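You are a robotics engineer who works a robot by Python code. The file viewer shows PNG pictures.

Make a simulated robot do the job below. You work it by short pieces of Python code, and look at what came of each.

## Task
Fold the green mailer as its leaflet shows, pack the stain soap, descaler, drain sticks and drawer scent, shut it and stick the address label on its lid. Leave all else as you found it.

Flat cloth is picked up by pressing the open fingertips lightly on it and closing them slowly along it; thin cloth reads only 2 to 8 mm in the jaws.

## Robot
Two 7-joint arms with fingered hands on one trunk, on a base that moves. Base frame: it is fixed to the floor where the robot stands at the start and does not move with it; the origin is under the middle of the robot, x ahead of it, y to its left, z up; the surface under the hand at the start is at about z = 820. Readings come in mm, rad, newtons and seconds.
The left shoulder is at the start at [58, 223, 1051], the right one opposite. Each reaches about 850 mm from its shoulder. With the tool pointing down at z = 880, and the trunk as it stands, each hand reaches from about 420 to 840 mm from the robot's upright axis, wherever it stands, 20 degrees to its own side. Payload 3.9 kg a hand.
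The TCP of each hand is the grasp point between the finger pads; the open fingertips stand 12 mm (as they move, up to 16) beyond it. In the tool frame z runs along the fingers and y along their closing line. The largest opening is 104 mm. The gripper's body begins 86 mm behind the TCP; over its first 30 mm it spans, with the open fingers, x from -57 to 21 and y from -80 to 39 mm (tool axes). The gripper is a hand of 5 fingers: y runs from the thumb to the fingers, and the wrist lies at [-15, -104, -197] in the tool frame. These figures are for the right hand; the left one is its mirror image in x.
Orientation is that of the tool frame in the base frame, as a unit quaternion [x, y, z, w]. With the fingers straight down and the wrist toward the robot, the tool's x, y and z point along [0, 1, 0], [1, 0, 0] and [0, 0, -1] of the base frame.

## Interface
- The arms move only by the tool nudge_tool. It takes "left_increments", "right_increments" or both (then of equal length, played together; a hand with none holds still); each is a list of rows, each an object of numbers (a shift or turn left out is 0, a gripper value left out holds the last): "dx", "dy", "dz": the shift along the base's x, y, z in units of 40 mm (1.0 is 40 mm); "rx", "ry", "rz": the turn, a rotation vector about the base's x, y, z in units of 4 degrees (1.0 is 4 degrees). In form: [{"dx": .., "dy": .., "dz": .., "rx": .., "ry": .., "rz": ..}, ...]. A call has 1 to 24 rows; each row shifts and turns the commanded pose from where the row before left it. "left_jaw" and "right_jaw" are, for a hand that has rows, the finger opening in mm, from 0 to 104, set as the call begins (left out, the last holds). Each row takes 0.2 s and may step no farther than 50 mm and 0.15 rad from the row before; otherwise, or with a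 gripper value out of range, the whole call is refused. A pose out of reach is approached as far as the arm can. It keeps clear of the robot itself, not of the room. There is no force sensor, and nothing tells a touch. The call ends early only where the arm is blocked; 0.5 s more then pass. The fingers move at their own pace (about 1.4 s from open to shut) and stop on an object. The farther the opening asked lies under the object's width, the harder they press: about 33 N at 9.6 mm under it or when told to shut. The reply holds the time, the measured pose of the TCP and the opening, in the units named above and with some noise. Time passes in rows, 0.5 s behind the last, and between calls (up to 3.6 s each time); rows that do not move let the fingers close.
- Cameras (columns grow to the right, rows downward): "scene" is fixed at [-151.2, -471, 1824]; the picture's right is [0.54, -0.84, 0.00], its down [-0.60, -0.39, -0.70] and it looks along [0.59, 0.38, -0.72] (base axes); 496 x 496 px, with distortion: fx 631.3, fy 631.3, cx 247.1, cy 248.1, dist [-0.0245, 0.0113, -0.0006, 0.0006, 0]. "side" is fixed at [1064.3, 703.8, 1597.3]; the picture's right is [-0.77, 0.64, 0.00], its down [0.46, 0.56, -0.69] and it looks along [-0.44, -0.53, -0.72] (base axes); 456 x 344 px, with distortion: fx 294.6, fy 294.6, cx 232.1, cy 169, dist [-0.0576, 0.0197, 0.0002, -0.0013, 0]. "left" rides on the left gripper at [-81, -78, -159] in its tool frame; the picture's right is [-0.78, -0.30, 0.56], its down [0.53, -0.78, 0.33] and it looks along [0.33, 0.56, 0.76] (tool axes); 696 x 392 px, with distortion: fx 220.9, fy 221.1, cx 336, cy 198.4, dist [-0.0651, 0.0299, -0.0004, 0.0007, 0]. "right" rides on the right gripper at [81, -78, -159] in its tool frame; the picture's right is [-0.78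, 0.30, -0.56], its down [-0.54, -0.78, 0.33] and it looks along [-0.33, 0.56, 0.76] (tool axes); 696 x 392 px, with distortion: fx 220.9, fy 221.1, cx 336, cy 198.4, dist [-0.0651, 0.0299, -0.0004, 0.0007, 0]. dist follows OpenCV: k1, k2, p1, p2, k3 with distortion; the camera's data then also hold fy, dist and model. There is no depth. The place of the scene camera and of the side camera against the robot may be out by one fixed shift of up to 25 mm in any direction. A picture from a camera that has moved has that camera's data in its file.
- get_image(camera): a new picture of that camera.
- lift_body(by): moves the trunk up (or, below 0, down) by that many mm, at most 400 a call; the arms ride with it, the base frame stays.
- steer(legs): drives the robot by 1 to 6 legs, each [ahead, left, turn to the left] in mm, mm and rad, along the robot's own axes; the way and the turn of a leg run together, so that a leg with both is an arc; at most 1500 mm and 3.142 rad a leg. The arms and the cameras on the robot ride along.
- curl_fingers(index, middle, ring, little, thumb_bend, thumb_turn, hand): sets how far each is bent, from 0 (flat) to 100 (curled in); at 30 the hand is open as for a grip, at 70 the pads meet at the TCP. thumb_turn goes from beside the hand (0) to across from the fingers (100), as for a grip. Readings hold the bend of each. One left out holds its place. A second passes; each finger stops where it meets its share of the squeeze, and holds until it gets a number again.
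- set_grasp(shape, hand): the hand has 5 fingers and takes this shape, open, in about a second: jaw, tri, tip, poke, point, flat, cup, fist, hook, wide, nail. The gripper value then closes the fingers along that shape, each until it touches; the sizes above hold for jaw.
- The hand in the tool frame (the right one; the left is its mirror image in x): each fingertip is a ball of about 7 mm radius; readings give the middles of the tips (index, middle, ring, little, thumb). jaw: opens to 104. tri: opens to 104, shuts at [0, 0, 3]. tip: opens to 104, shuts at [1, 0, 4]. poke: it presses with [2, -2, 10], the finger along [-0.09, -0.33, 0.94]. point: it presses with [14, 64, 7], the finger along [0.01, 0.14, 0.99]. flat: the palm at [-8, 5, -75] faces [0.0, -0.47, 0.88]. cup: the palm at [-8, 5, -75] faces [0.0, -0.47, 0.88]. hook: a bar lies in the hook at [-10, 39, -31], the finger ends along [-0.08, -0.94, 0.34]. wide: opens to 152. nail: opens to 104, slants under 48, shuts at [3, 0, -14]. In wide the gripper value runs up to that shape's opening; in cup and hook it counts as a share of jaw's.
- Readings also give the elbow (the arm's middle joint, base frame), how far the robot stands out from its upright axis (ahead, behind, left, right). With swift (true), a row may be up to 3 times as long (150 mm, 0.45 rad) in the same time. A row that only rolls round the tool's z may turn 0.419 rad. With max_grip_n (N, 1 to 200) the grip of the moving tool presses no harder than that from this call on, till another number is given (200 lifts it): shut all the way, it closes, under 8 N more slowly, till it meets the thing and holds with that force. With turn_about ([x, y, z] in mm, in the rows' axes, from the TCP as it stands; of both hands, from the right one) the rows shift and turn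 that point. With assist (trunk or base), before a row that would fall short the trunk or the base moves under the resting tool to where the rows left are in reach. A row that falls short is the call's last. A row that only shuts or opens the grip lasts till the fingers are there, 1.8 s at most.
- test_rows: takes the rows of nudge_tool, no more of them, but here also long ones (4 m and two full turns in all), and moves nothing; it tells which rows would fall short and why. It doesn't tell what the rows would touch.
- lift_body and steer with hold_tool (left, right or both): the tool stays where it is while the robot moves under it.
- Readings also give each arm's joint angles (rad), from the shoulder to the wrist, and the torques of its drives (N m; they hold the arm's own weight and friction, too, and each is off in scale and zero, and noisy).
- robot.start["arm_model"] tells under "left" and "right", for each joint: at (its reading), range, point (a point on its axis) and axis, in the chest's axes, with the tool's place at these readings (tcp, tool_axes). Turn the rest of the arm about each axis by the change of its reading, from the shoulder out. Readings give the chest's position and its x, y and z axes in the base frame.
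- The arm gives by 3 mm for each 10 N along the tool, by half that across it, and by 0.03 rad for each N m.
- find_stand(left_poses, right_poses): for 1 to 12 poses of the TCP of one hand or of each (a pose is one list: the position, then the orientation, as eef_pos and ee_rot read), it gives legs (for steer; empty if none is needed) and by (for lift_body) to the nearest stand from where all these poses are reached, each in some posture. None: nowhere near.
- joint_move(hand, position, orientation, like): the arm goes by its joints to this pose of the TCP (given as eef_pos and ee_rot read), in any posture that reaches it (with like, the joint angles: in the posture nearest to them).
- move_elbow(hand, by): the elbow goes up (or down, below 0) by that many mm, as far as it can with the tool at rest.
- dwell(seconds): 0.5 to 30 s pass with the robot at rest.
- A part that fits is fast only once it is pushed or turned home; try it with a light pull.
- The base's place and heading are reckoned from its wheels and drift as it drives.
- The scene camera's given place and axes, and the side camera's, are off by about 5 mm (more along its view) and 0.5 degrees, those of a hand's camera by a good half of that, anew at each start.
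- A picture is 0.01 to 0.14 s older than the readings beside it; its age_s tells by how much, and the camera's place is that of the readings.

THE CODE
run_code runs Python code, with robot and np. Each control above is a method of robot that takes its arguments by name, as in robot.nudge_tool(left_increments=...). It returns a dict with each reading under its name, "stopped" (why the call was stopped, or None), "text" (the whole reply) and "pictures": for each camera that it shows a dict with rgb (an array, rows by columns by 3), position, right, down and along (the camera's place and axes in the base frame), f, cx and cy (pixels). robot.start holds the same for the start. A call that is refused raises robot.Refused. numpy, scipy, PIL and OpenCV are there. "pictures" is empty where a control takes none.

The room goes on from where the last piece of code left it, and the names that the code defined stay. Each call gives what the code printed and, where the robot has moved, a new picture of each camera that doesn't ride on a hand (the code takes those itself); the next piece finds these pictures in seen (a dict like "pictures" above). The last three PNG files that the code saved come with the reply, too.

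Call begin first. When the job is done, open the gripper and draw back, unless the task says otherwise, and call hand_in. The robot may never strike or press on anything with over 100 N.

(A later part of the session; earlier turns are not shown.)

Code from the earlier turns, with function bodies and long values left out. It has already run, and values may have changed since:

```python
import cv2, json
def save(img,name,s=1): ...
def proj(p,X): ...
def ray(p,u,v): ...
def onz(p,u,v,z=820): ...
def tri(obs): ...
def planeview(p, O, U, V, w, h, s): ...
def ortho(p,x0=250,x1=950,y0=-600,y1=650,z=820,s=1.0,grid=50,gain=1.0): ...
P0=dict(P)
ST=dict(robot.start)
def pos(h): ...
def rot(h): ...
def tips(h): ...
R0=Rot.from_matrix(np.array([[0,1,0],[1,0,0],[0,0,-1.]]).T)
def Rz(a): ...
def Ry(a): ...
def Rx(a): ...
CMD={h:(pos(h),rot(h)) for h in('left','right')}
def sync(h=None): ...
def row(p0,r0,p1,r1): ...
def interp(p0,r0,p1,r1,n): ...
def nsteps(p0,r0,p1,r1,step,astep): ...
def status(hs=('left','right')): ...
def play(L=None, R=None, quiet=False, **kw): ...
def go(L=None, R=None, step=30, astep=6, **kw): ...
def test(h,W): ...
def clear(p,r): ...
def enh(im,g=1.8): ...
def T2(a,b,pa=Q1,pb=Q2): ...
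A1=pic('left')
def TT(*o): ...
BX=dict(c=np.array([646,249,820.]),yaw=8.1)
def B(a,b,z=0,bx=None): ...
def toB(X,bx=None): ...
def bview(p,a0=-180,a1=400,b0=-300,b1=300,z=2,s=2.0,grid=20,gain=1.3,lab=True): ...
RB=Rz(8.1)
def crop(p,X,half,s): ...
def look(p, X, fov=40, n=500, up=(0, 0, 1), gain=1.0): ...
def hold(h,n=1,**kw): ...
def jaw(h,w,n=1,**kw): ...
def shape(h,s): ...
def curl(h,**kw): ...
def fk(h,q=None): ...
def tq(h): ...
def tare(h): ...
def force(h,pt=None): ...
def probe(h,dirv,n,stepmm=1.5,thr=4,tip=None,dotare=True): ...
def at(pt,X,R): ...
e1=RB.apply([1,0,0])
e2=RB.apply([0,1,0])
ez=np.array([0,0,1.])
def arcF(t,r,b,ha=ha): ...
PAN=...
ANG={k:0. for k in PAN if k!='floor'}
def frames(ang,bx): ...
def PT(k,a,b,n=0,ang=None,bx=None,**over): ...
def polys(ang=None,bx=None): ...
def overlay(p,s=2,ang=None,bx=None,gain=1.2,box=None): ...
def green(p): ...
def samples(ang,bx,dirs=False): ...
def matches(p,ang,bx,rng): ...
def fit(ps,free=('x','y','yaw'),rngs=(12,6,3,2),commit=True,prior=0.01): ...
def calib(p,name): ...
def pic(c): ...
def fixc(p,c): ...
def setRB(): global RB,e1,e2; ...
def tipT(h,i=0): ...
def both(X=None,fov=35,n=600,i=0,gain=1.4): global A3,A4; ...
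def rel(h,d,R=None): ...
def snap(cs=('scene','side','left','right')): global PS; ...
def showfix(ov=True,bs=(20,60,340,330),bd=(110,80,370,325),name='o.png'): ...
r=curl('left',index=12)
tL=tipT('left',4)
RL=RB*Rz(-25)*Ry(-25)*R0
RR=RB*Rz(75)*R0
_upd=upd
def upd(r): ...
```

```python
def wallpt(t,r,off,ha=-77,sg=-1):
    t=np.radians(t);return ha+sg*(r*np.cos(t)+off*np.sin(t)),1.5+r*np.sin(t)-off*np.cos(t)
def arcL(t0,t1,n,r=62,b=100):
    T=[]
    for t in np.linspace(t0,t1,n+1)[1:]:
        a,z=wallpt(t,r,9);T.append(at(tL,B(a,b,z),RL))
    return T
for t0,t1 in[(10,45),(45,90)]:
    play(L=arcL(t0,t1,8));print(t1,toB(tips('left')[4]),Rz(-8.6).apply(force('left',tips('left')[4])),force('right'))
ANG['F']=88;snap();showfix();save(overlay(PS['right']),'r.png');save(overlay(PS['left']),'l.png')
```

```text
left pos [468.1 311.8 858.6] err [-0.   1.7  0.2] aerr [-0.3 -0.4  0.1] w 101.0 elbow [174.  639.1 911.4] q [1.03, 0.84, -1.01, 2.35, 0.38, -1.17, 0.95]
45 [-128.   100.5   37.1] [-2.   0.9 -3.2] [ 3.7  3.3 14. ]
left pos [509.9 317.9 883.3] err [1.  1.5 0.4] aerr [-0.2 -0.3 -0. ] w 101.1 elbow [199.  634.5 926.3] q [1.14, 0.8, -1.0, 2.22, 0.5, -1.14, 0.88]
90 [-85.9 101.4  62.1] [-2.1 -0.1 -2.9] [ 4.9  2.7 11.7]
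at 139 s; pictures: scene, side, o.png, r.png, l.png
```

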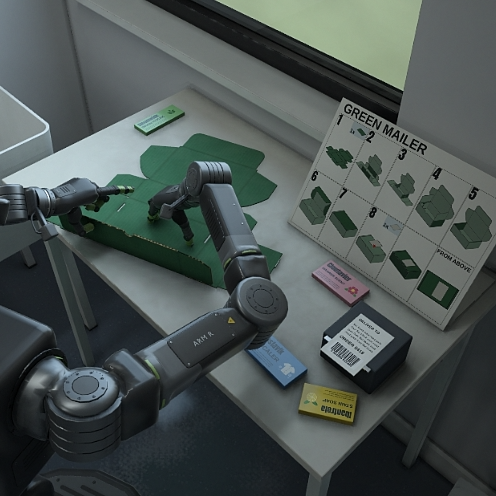

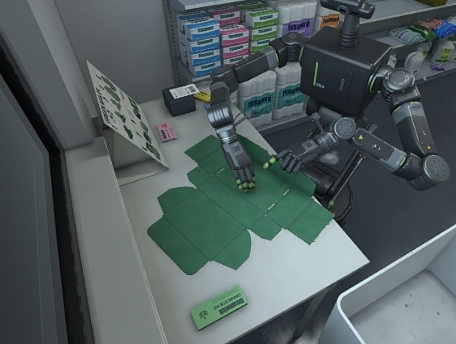

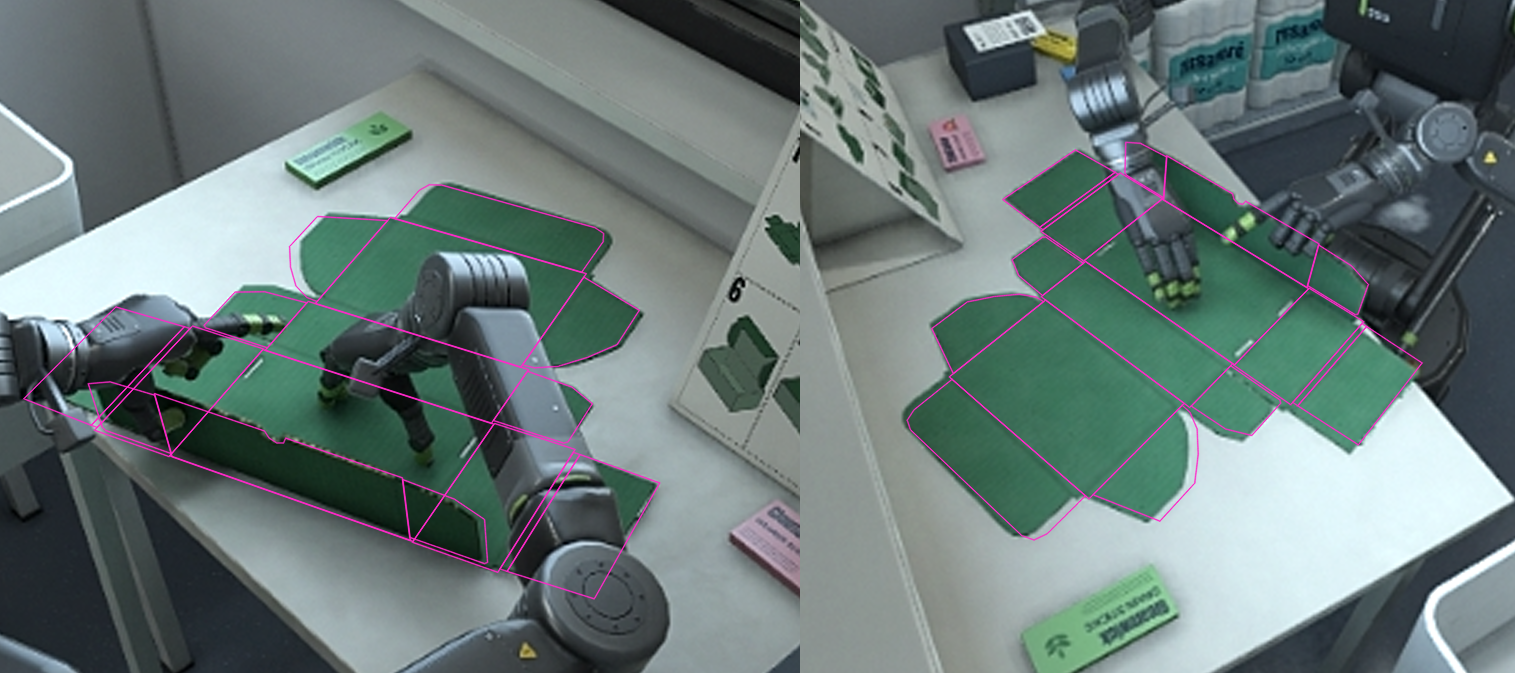

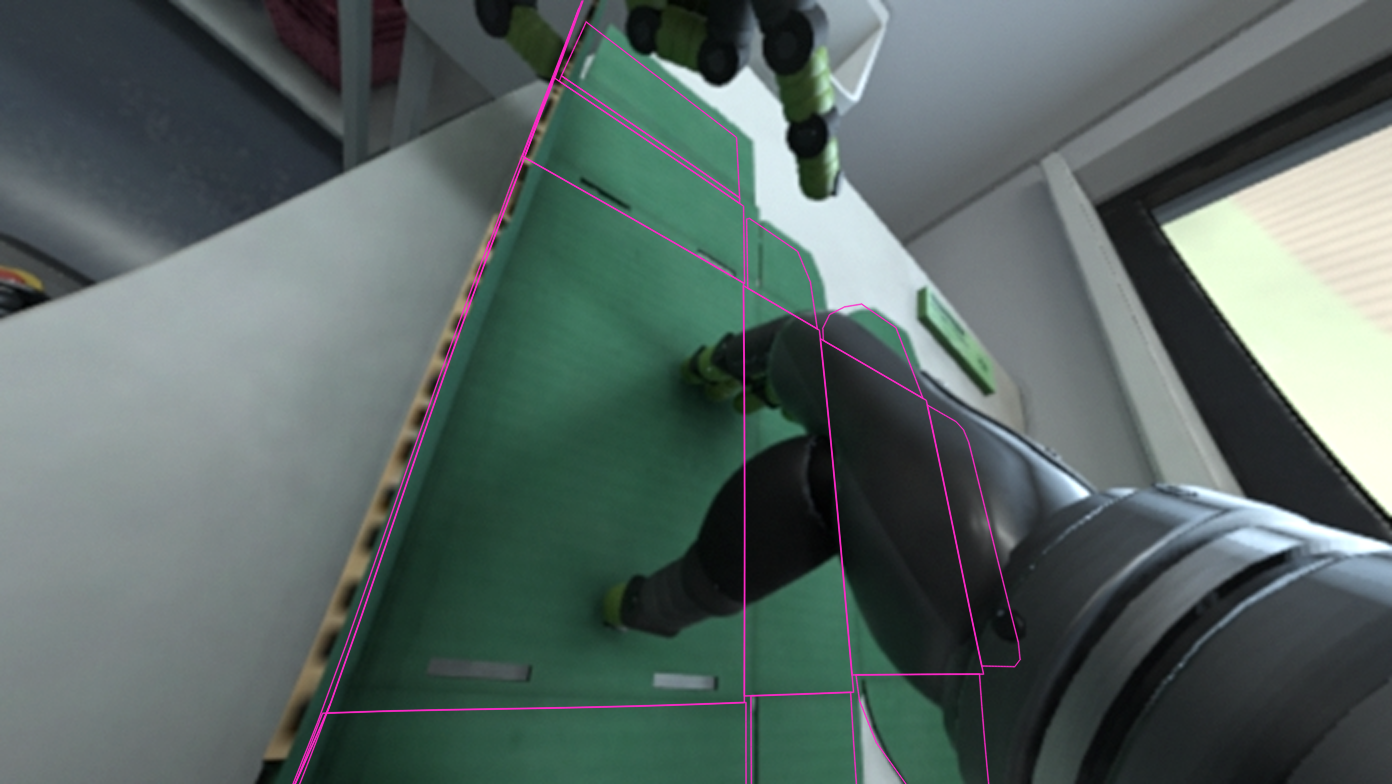

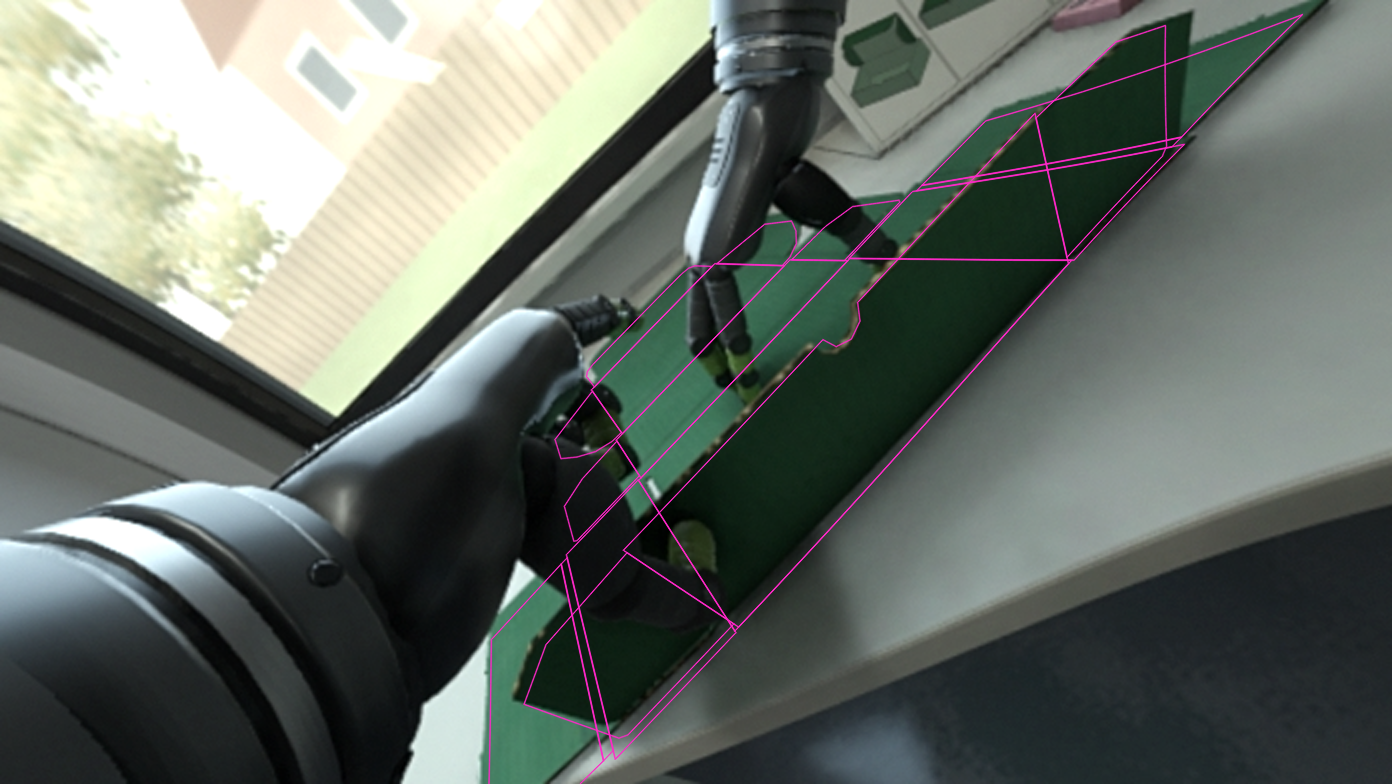

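```python
fit(list(PS.values()),('x','y','yaw','F'))
play(L=arcL(90,25,10))
upd(robot.dwell(seconds=1))
snap();ANG['F']=55;showfix();save(overlay(PS['right']),'r.png')
```

```text
fit n [229, 226, 159, 61] med 0.34 c [580.3 242.5 820. ] yaw 6.67 {'F': (np.float64(86.0), 112)} {}
left pos [466.8 320.  841.6] err [1.  2.8 2.6] aerr [-0.2 -0.1  0.1] w 99.1 elbow [160.5 643.9 908.8] q [0.99, 0.88, -1.04, 2.34, 0.34, -1.11, 0.97]
at 146 s; pictures: scene, side, o.png, r.png
```

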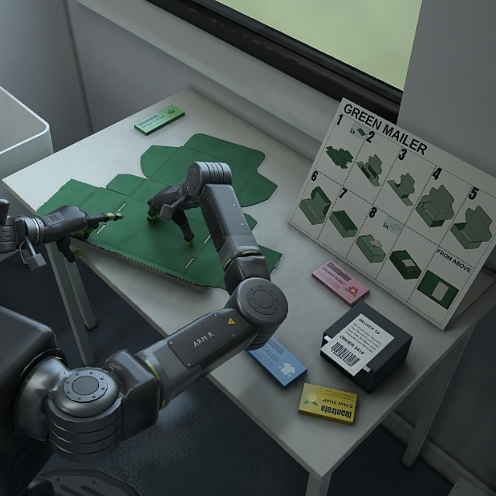

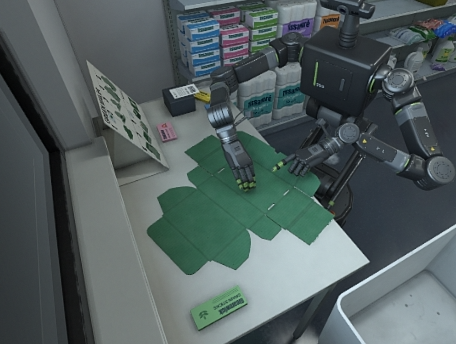

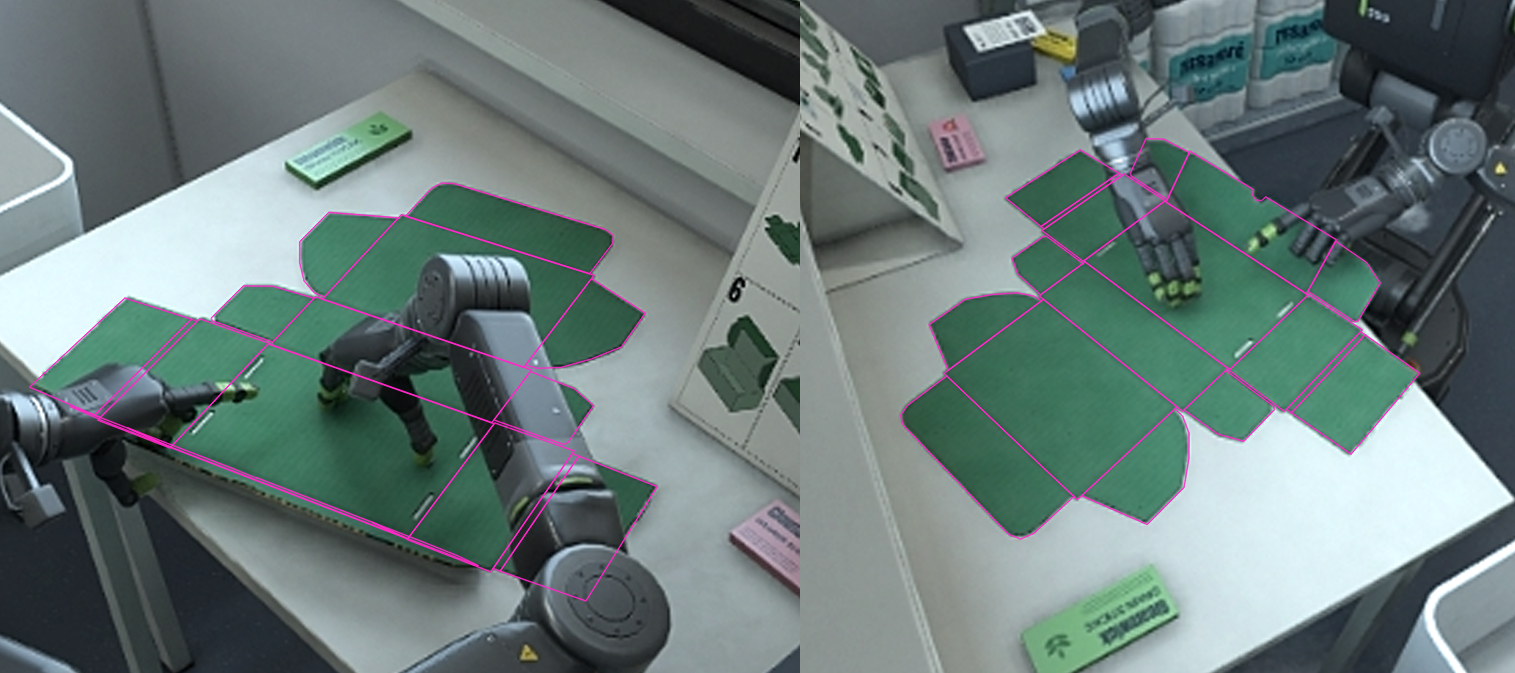

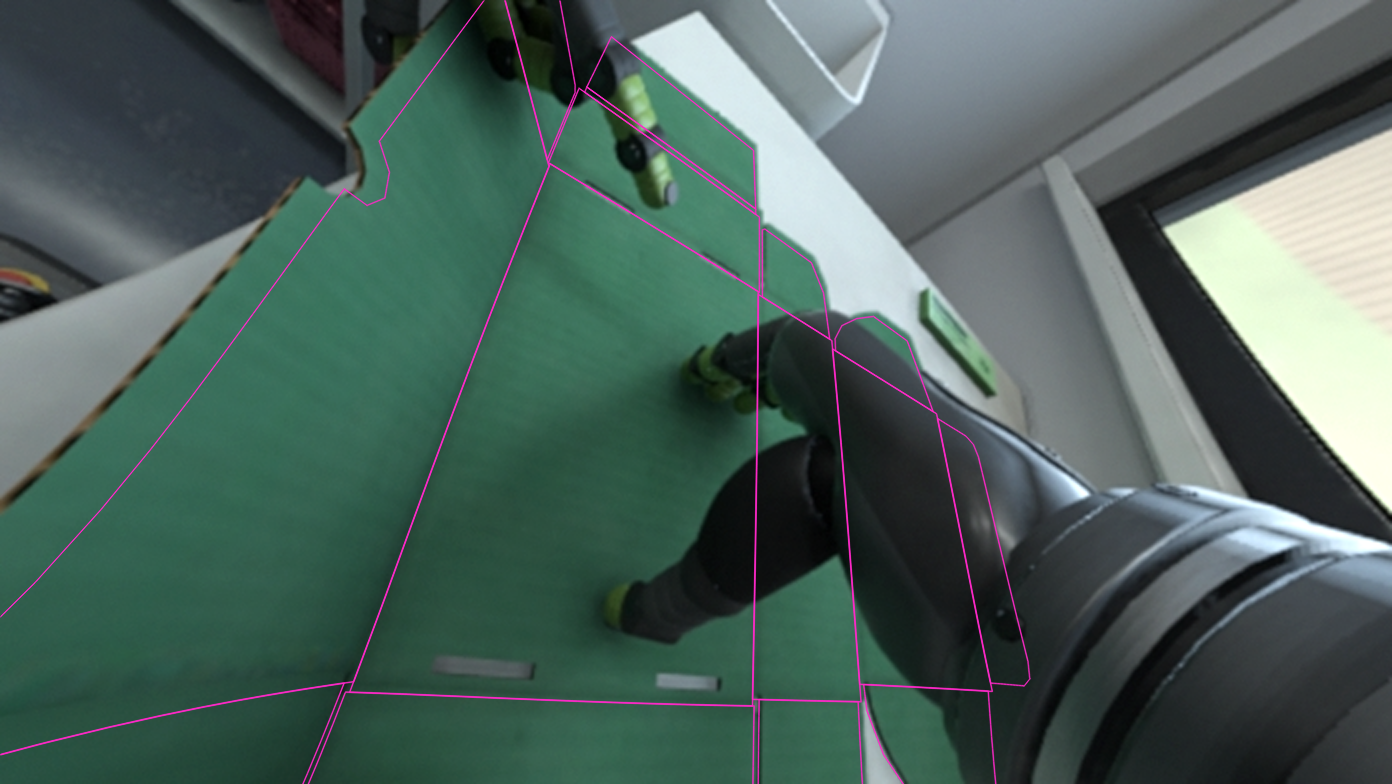

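```python
ANG['F']=44;fit(list(PS.values()),('x','y','yaw','F'));setRB()
play(L=arcL(25,90,9,b=95),quiet=True);play(L=arcL(90,135,8,b=95))
print(toB(tips('left')[[0,4]]),Rz(-8.6).apply(force('left',tips('left')[4])))
ANG['F']=132;snap();fit(list(PS.values()),('x','y','yaw','F'));save(overlay(PS['right']),'r0.png')
play(L=arcL(135,55,12,b=95))
upd(robot.dwell(seconds=1))
snap();ANG['F']=85;showfix();save(overlay(PS['right']),'r.png')
```

```text
fit n [187, 236, 104, 49] med 0.35 c [580.8 242.6 820. ] yaw 6.43 {'F': (np.float64(44.2), 52)} {}
left pos [565.6 324.9 874.6] err [1.6 1.1 3.5] aerr [-0.2 -0.1  0.1] w 99.8 elbow [213.4 618.4 926. ] q [1.18, 0.74, -1.02, 2.01, 0.54, -1.03, 0.79]
[[ 55.4  47.5 100.8]
 [-37.8  94.8  53.8]] [-1.   0.3  0.2]
fit n [216, 223, 153, 98] med 0.37 c [583.1 244.8 820. ] yaw 4.57 {'F': (np.float64(126.9), 107)} {}
left pos [489.  322.4 873.9] err [-0.1  1.3  7.4] aerr [-0.1 -0.6  0.1] w 99.0 elbow [184.1 640.6 919.6] q [1.08, 0.85, -0.99, 2.29, 0.46, -1.14, 0.9]
at 157 s; pictures: scene, side, r0.png, o.png, r.png
```

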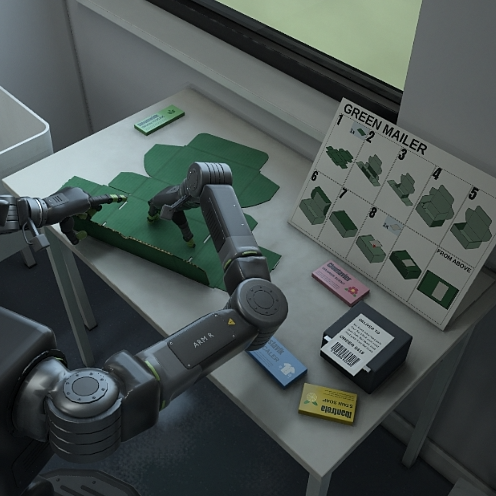

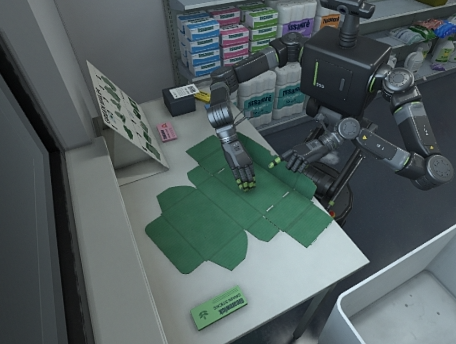

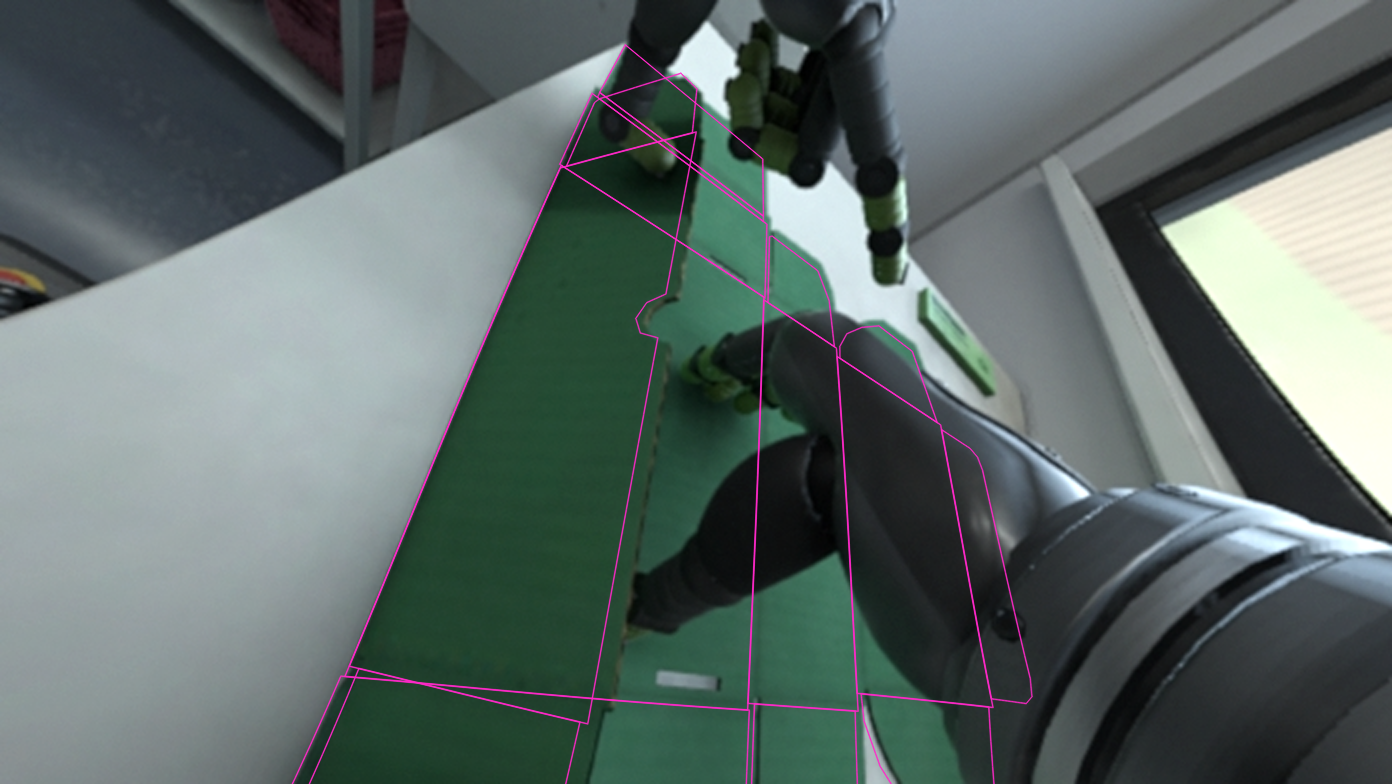

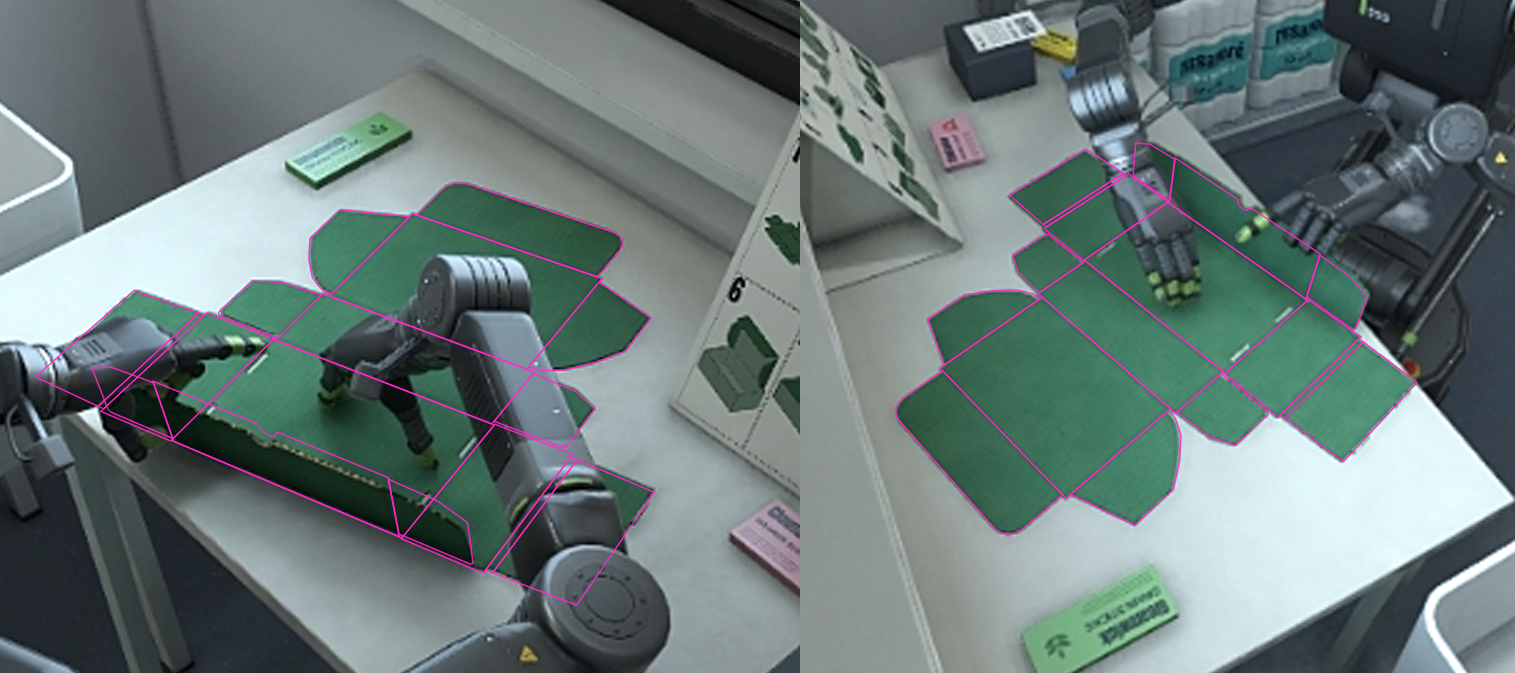

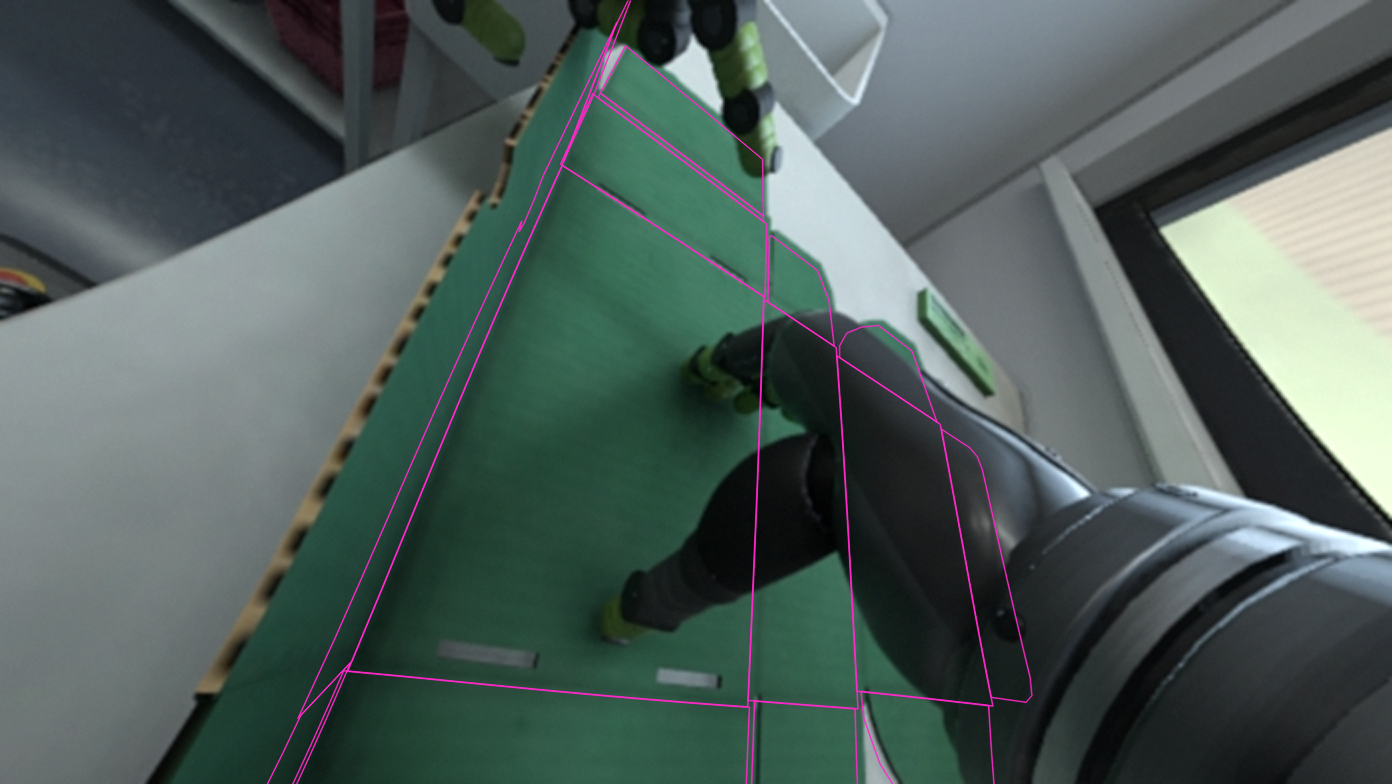

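```python
ANG['F']=74;fit(list(PS.values()),('x','y','yaw','F'));setRB()
print(toB(tips('left')));print(ST['chest position'])
RR=RB*Rz(80)*R0;RL=RB*Rz(-20)*Ry(-25)*R0
go(R=rel('right',ez*20),L=at(tL,B(-115,85,62),RL),step=10)
go(R=(B(40,-15,25),RR),step=15,quiet=True);go(R=(B(40,-15,16),RR),quiet=True);tare('right');go(R=(B(40,-15,4),RR),step=4);print(force('right'))
print(toB(tips('right')))
```

```text
fit n [237, 237, 185, 57] med 0.35 c [583.4 244.9 820. ] yaw 4.57 {'F': (np.float64(77.3), 112)} {}
[[ -25.9   50.8  100.5]
 [-107.1  101.6   96.7]
 [-108.   117.9  101.3]
 [-107.   131.3  106.7]
 [-120.8   96.3   53.9]]
[18.2, 155.7, 1058.5]
left pos [496.3 314.8 882.9] err [1.1 2.6 1.5] aerr [ 0.1 -0.1  0.1] w 99.0 elbow [195.5 630.7 925.9] q [1.13, 0.8, -1.0, 2.28, 0.47, -1.2, 0.92]
right pos [595.1 207.1 845.7] err [-0.8  0.2  0.7] aerr [ 0.   0.3 -0.1] w 98.5 elbow [ 400.1 -124.9  986.8] q [1.5, 0.39, -1.18, 1.25, 1.6, -1.23, -0.56]
right pos [623.4 232.9 834. ] err [-1.1 -0.2 10. ] aerr [ 1.1 -0.1  0. ] w 98.0 elbow [409.7 -82.8 984.6] q [1.51, 0.26, -1.16, 1.01, 1.61, -1.22, -0.7]
[-0.  -0.8 12.2]
[[ 42.9  44.1  12.5]
 [ 60.2  40.1  12.1]
 [ 75.5  38.9  15.4]
 [ 91.1  33.1  33.8]
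 [ 28.3 -73.6  10.7]]
at 160 s; pictures: scene, side
```

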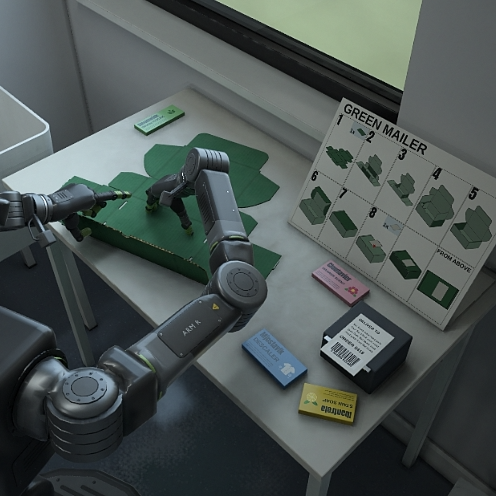

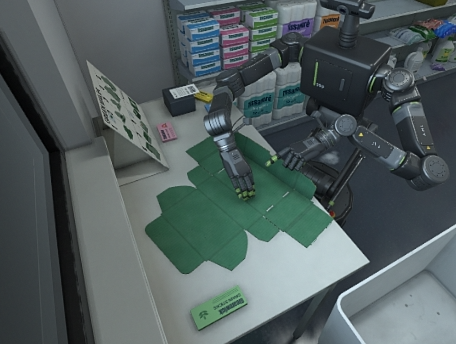

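```python
RL=RB*Rz(-3)*Ry(-25)*R0
go(L=at(tL,B(-100,100,62),RL),step=10,quiet=True)
play(L=arcL(80,130,8,b=100),quiet=True);play(L=arcL(130,156,6,b=100))
print(toB(tips('left')[[0,4]]),Rz(-8.6).apply(force('left',tips('left')[4])))
ANG['F']=152;snap();fit(list(PS.values()),('x','y','yaw','F'));save(overlay(PS['right']),'r0.png')
play(L=arcL(156,76,12,b=100,r=66))
upd(robot.dwell(seconds=1))
snap();ANG['F']=90;fit(list(PS.values()),('x','y','yaw','F'));setRB();showfix();save(overlay(PS['right']),'r.png')
```

```text
left pos [583.5 346.1 867.6] err [-2.2  1.6 13.2] aerr [-0.3 -0.4 -0.5] w 97.4 elbow [237.1 594.2 909.4] q [1.16, 0.63, -1.03, 1.96, 0.29, -1.28, 1.02]
[[ 77.7  87.1  94. ]
 [-24.7 103.4  50. ]] [-7.2  1.5 14.4]
fit n [257, 187, 82, 12] med 0.25 c [592.1 247.9 820. ] yaw 1.38 {'F': (np.float64(55.0), 40)} {}
left pos [524.  347.2 884.6] err [ 1.8 -0.   1.8] aerr [-0.1 -0.3  0.2] w 99.1 elbow [217.3 611.8 916.7] q [1.14, 0.71, -1.0, 2.21, 0.3, -1.45, 1.08]
fit n [234, 239, 164, 122] med 0.37 c [597.7 251.2 820. ] yaw -1.79 {'F': (np.float64(108.6), 129)} {}
at 174 s; pictures: scene, side, r0.png, o.png, r.png
```

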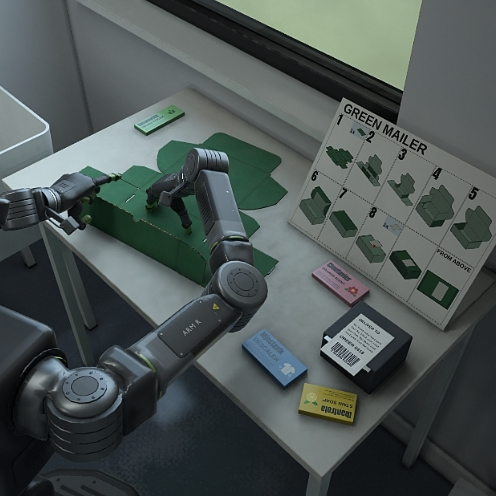

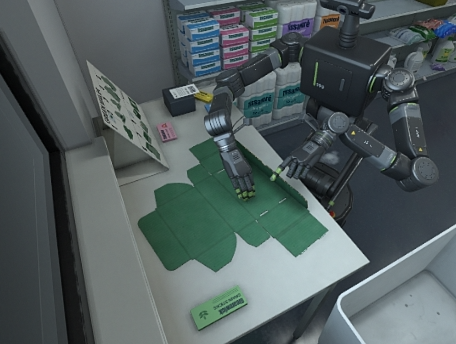

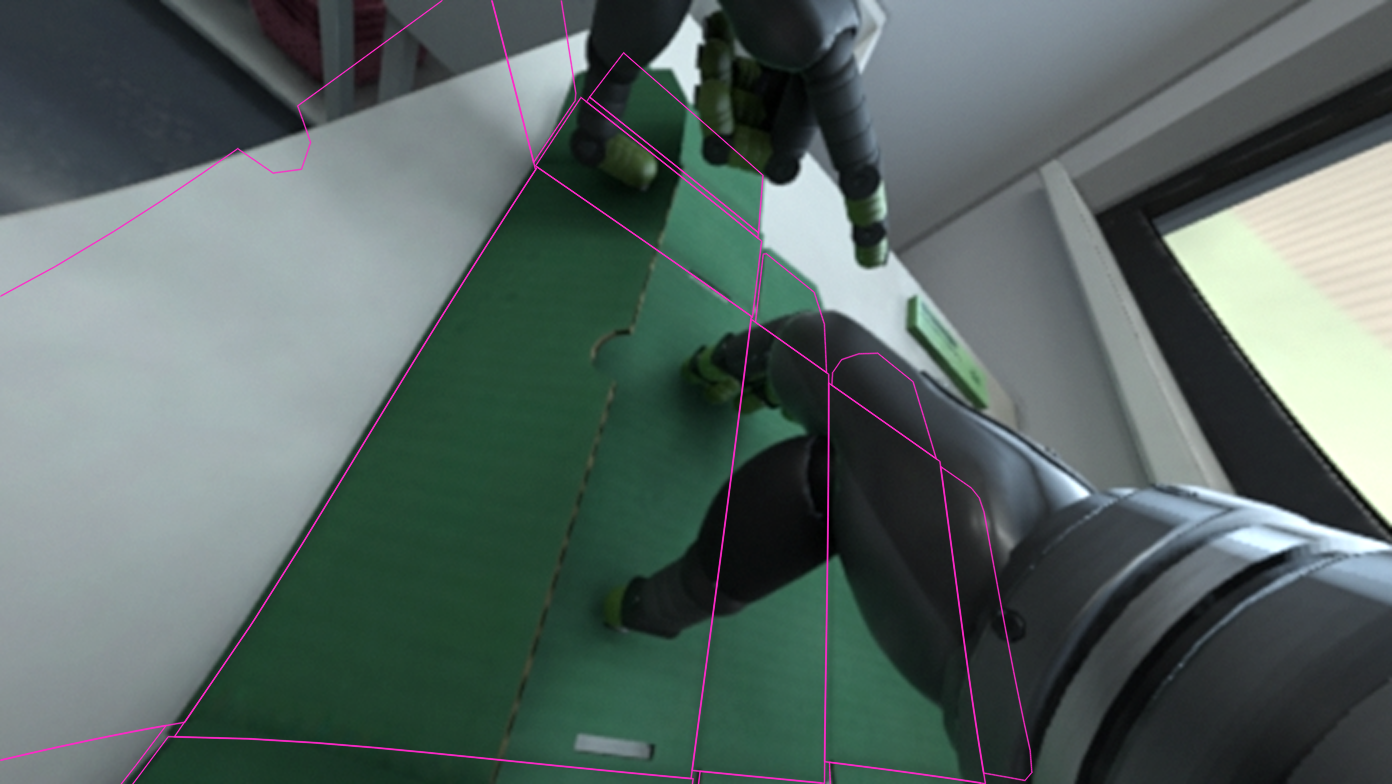

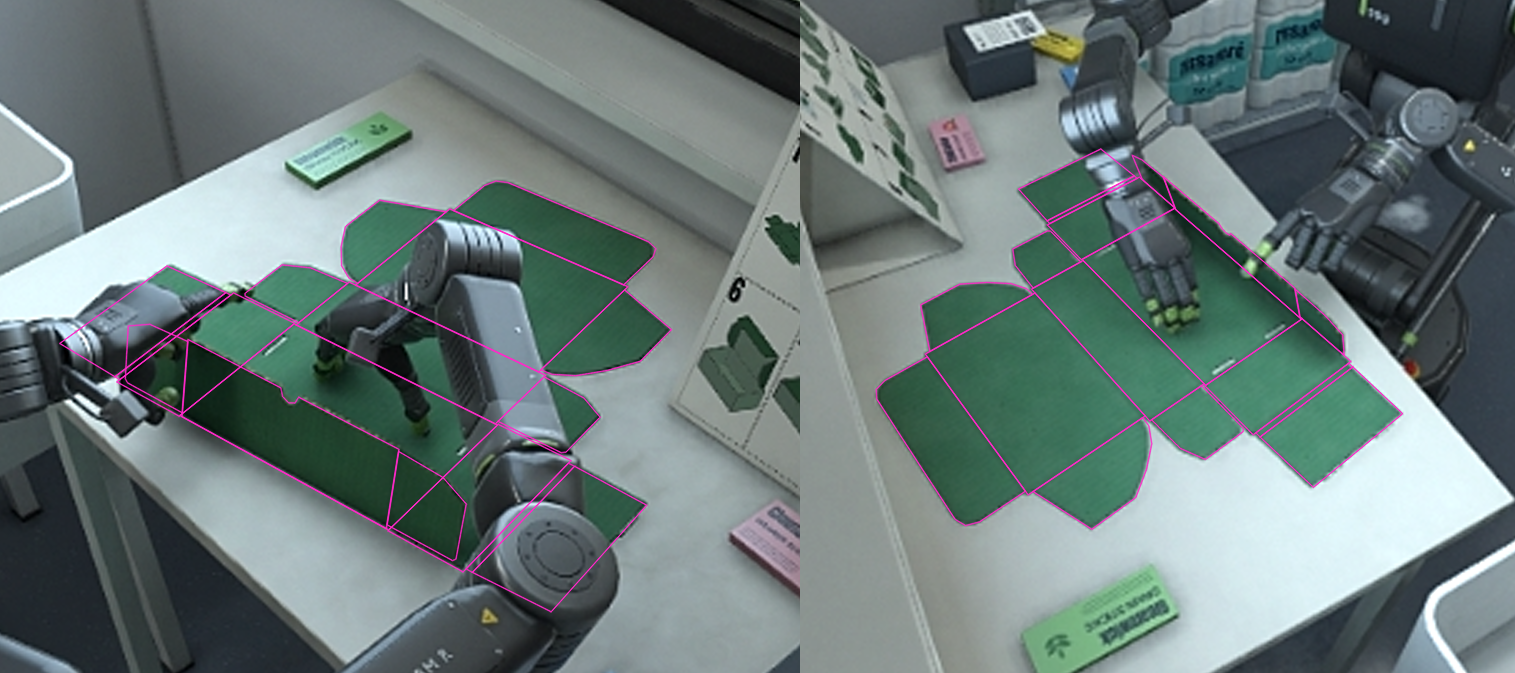

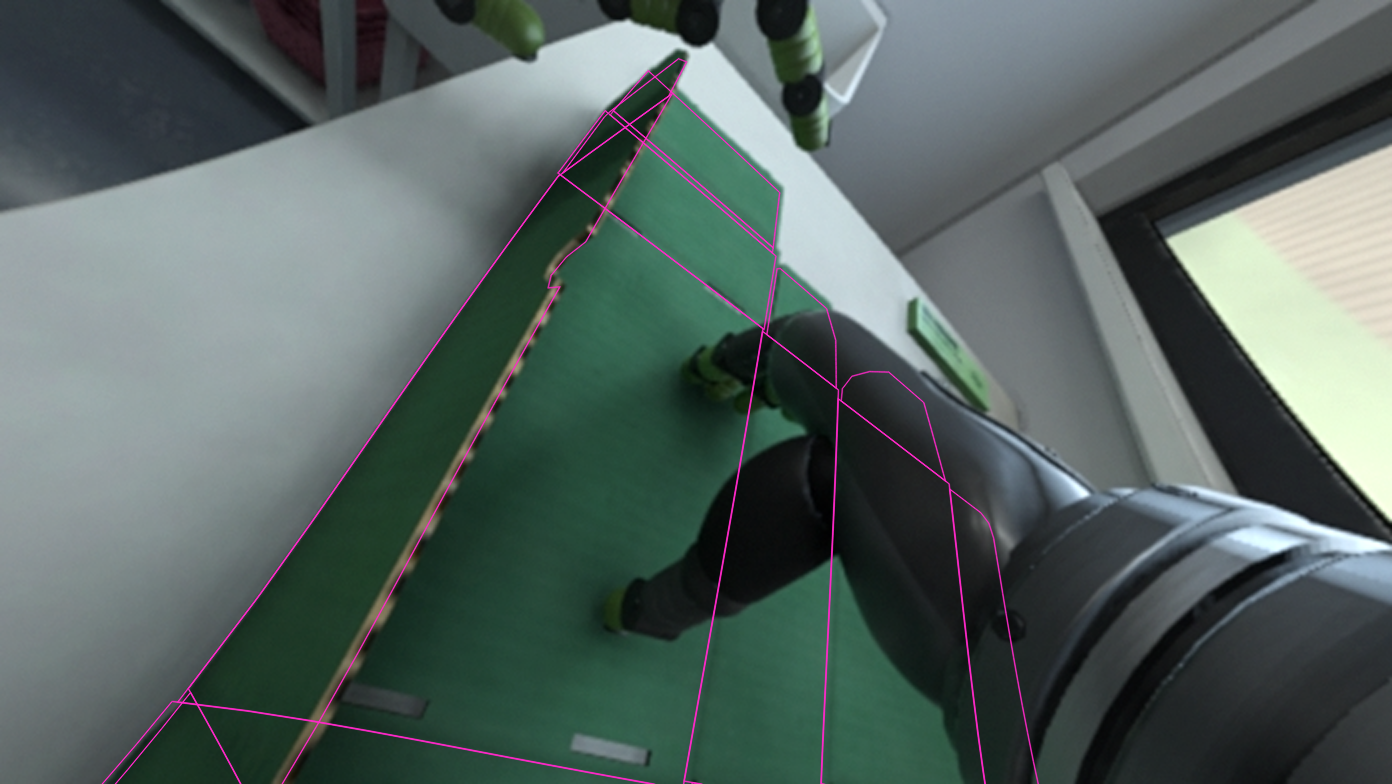

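```python
MCP=np.array([[11,32,-73],[-11,34,-74],[-29,30,-78],[-45,20,-80],[8,-30,-95.]])
LEN=[(42,22,17),(46,25,18.5),(43,24,18),(36,20,17),(48,33,22)]
def chain(i,tip):
    b=MCP[i];d=tip-b;D=np.linalg.norm(d);u=d/D;L=np.array(LEN[i],float)
    if i<4: n=np.cross(u,[1,0,0]);n/=np.linalg.norm(n);k=(1,0.7)   # dorsal side
    else:
        n=b-np.array([-15,40,-60.]);n-=u*(n@u);n/=np.linalg.norm(n);k=(0.45,1)
    best=None
    for t in np.radians(np.arange(0,120,1.5)):
        an=np.cumsum([0,k[0]*t,k[1]*t]);P_=np.vstack([[0,0],np.cumsum(np.stack([L*np.cos(an),-L*np.sin(an)],1),0)])
        best=P_
        if np.linalg.norm(P_[-1])<=D: break
    a=-np.arctan2(best[-1,1],best[-1,0]);M=np.array([[np.cos(a),-np.sin(a)],[np.sin(a),np.cos(a)]]);Q=best@M.T*D/np.linalg.norm(best[-1])
    return b+Q[:,:1]*u+Q[:,1:]*n
def caps(h,ft=None):
    ft=np.array(ST[h+'_fingertips'] if ft is None else ft,float);mir=np.array([-1 if h=='left' else 1,1,1]);ft=ft*mir;C=[]
    for i,nm in enumerate(['ix','mi','ri','li','th']):
        J=chain(i,ft[i]);rr=(9.5,8,7) if i<4 else (15,9.5,7.5)
        for j in range(3): C.append((nm+str(j),J[j],J[j+1],rr[j]))
        if i<4: C.append(('palm'+str(i),MCP[i]+[0,-6,-5],np.array([-14+(MCP[i][0]+17)*0.6,-42,-122.]),14))
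    C+=[('flange',np.array([-14,-56,-138.]),np.array([-15,-80,-168.]),33),('wrist',np.array([-15,-100,-193.]),np.array([-15,-130,-230.]),45),
        ('cam',np.array([81,-80,-162.]),np.array([85,-88,-172.]),22),('stalk',np.array([81,-85,-168.]),np.array([-15,-75,-165.]),8)]
    S=[];Rr=[];Nm=[]
    for nm,a,b,r in C:
        n=max(2,int(np.linalg.norm(b-a)/5)+1)
        for t in np.linspace(0,1,n): S.append((a+(b-a)*t)*mir);Rr.append(r);Nm.append(nm)
    return np.array(S),np.array(Rr),np.array(Nm)
def pdist(Xl,pl):
    pl=np.array(pl,float);a=pl;b=np.roll(pl,-1,0);ab=b-a;q=Xl[:,None,:2]-a[None]
    t=np.clip((q*ab).sum(2)/(ab*ab).sum(1),0,1);d=np.linalg.norm(q-t[...,None]*ab,axis=2).min(1)
    x,y=Xl[:,0:1],Xl[:,1:2];cr=((a[:,1]>y)!=(b[:,1]>y))&(x<(b[:,0]-a[:,0])*(y-a[:,1])/(b[:,1]-a[:,1]+1e-12)+a[:,0])
    d[cr.sum(1)%2==1]=0
    return np.hypot(d,Xl[:,2])
def clr(H,pose,ang=None,bx=None,lim=12,other=None,**over):
    an=dict(ang or ANG);an.update(over);Fr=frames(an,bx or BX);X=pose[1].apply(H[0])+pose[0];out={}
    for k in PAN:
        Xl=Fr[k][0].inv().apply(X-Fr[k][1]);d=pdist(Xl,PAN[k][3])-H[1]-1.5;j=d.argmin()
        if d[j]<lim: out[k]=(int(round(d[j])),str(H[2][j]))
    d=X[:,2]-H[1]-820;j=d.argmin()
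    if d[j]<lim: out['table']=(int(round(d[j])),str(H[2][j]))
    if other is not None:
        H2,p2=other;Y=p2[1].apply(H2[0])+p2[0];d=np.linalg.norm(X[:,None]-Y[None],axis=2)-H[1][:,None]-H2[1][None];i,j=np.unravel_index(d.argmin(),d.shape)
        if d[i,j]<lim+20: out['hand']=(int(round(d[i,j])),str(H[2][i]),str(H2[2][j]))
    return out
def drawhand(im,p,h,s):
    H=caps(h);X=rot(h).apply(H[0])+pos(h);uv=(proj(p,X)+.5)*s-.5;D=np.linalg.norm(X-p['position'],axis=1)
    for (u,v),r,d,x in zip(uv,H[1],D,X):
        if (x-p['position'])@p['along']/d>0.5: cv2.circle(im,(int(u),int(v)),int(r/d*p['f']*s),(0,200,255),1)
    return im
go(L=at(tL,B(-110,110,120),RL),quiet=True)
go(L=(B(0,200,130),RB*Rz(-60)*Ry(-25)*R0))
snap()
im=drawhand(overlay(PS['left'],2),PS['left'],'right',2);save(im,'l.png')
im=drawhand(drawhand(overlay(PS['side'],4),PS['side'],'right',4),PS['side'],'left',4);save(im[300:1150,500:1700],'o.png')
print('bin',tri([(A1,548/2,562/2),(fixc(P0['scene'],'scene'),122/2.5,322/2.5)]))
fit(list(PS.values()),('x','y','yaw','F'))
```

```text
left pos [604.8 453.5 950.9] err [0.8 2.4 0.9] aerr [-0.4 -0.3  0. ] w 99.1 elbow [248.2 610.  979.9] q [1.4, 0.69, -0.74, 1.1, 1.93, -1.32, -0.96]
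bin (array([698.7, 667.9, 866.7]), [array([-0.2,  0.1]), array([0.2, 0.1])])
fit n [279, 224, 161, 120] med 0.43 c [597.6 250.8 820. ] yaw -1.77 {'F': (np.float64(108.4), 124)} {}
at 181 s; pictures: scene, side, l.png, o.png
```

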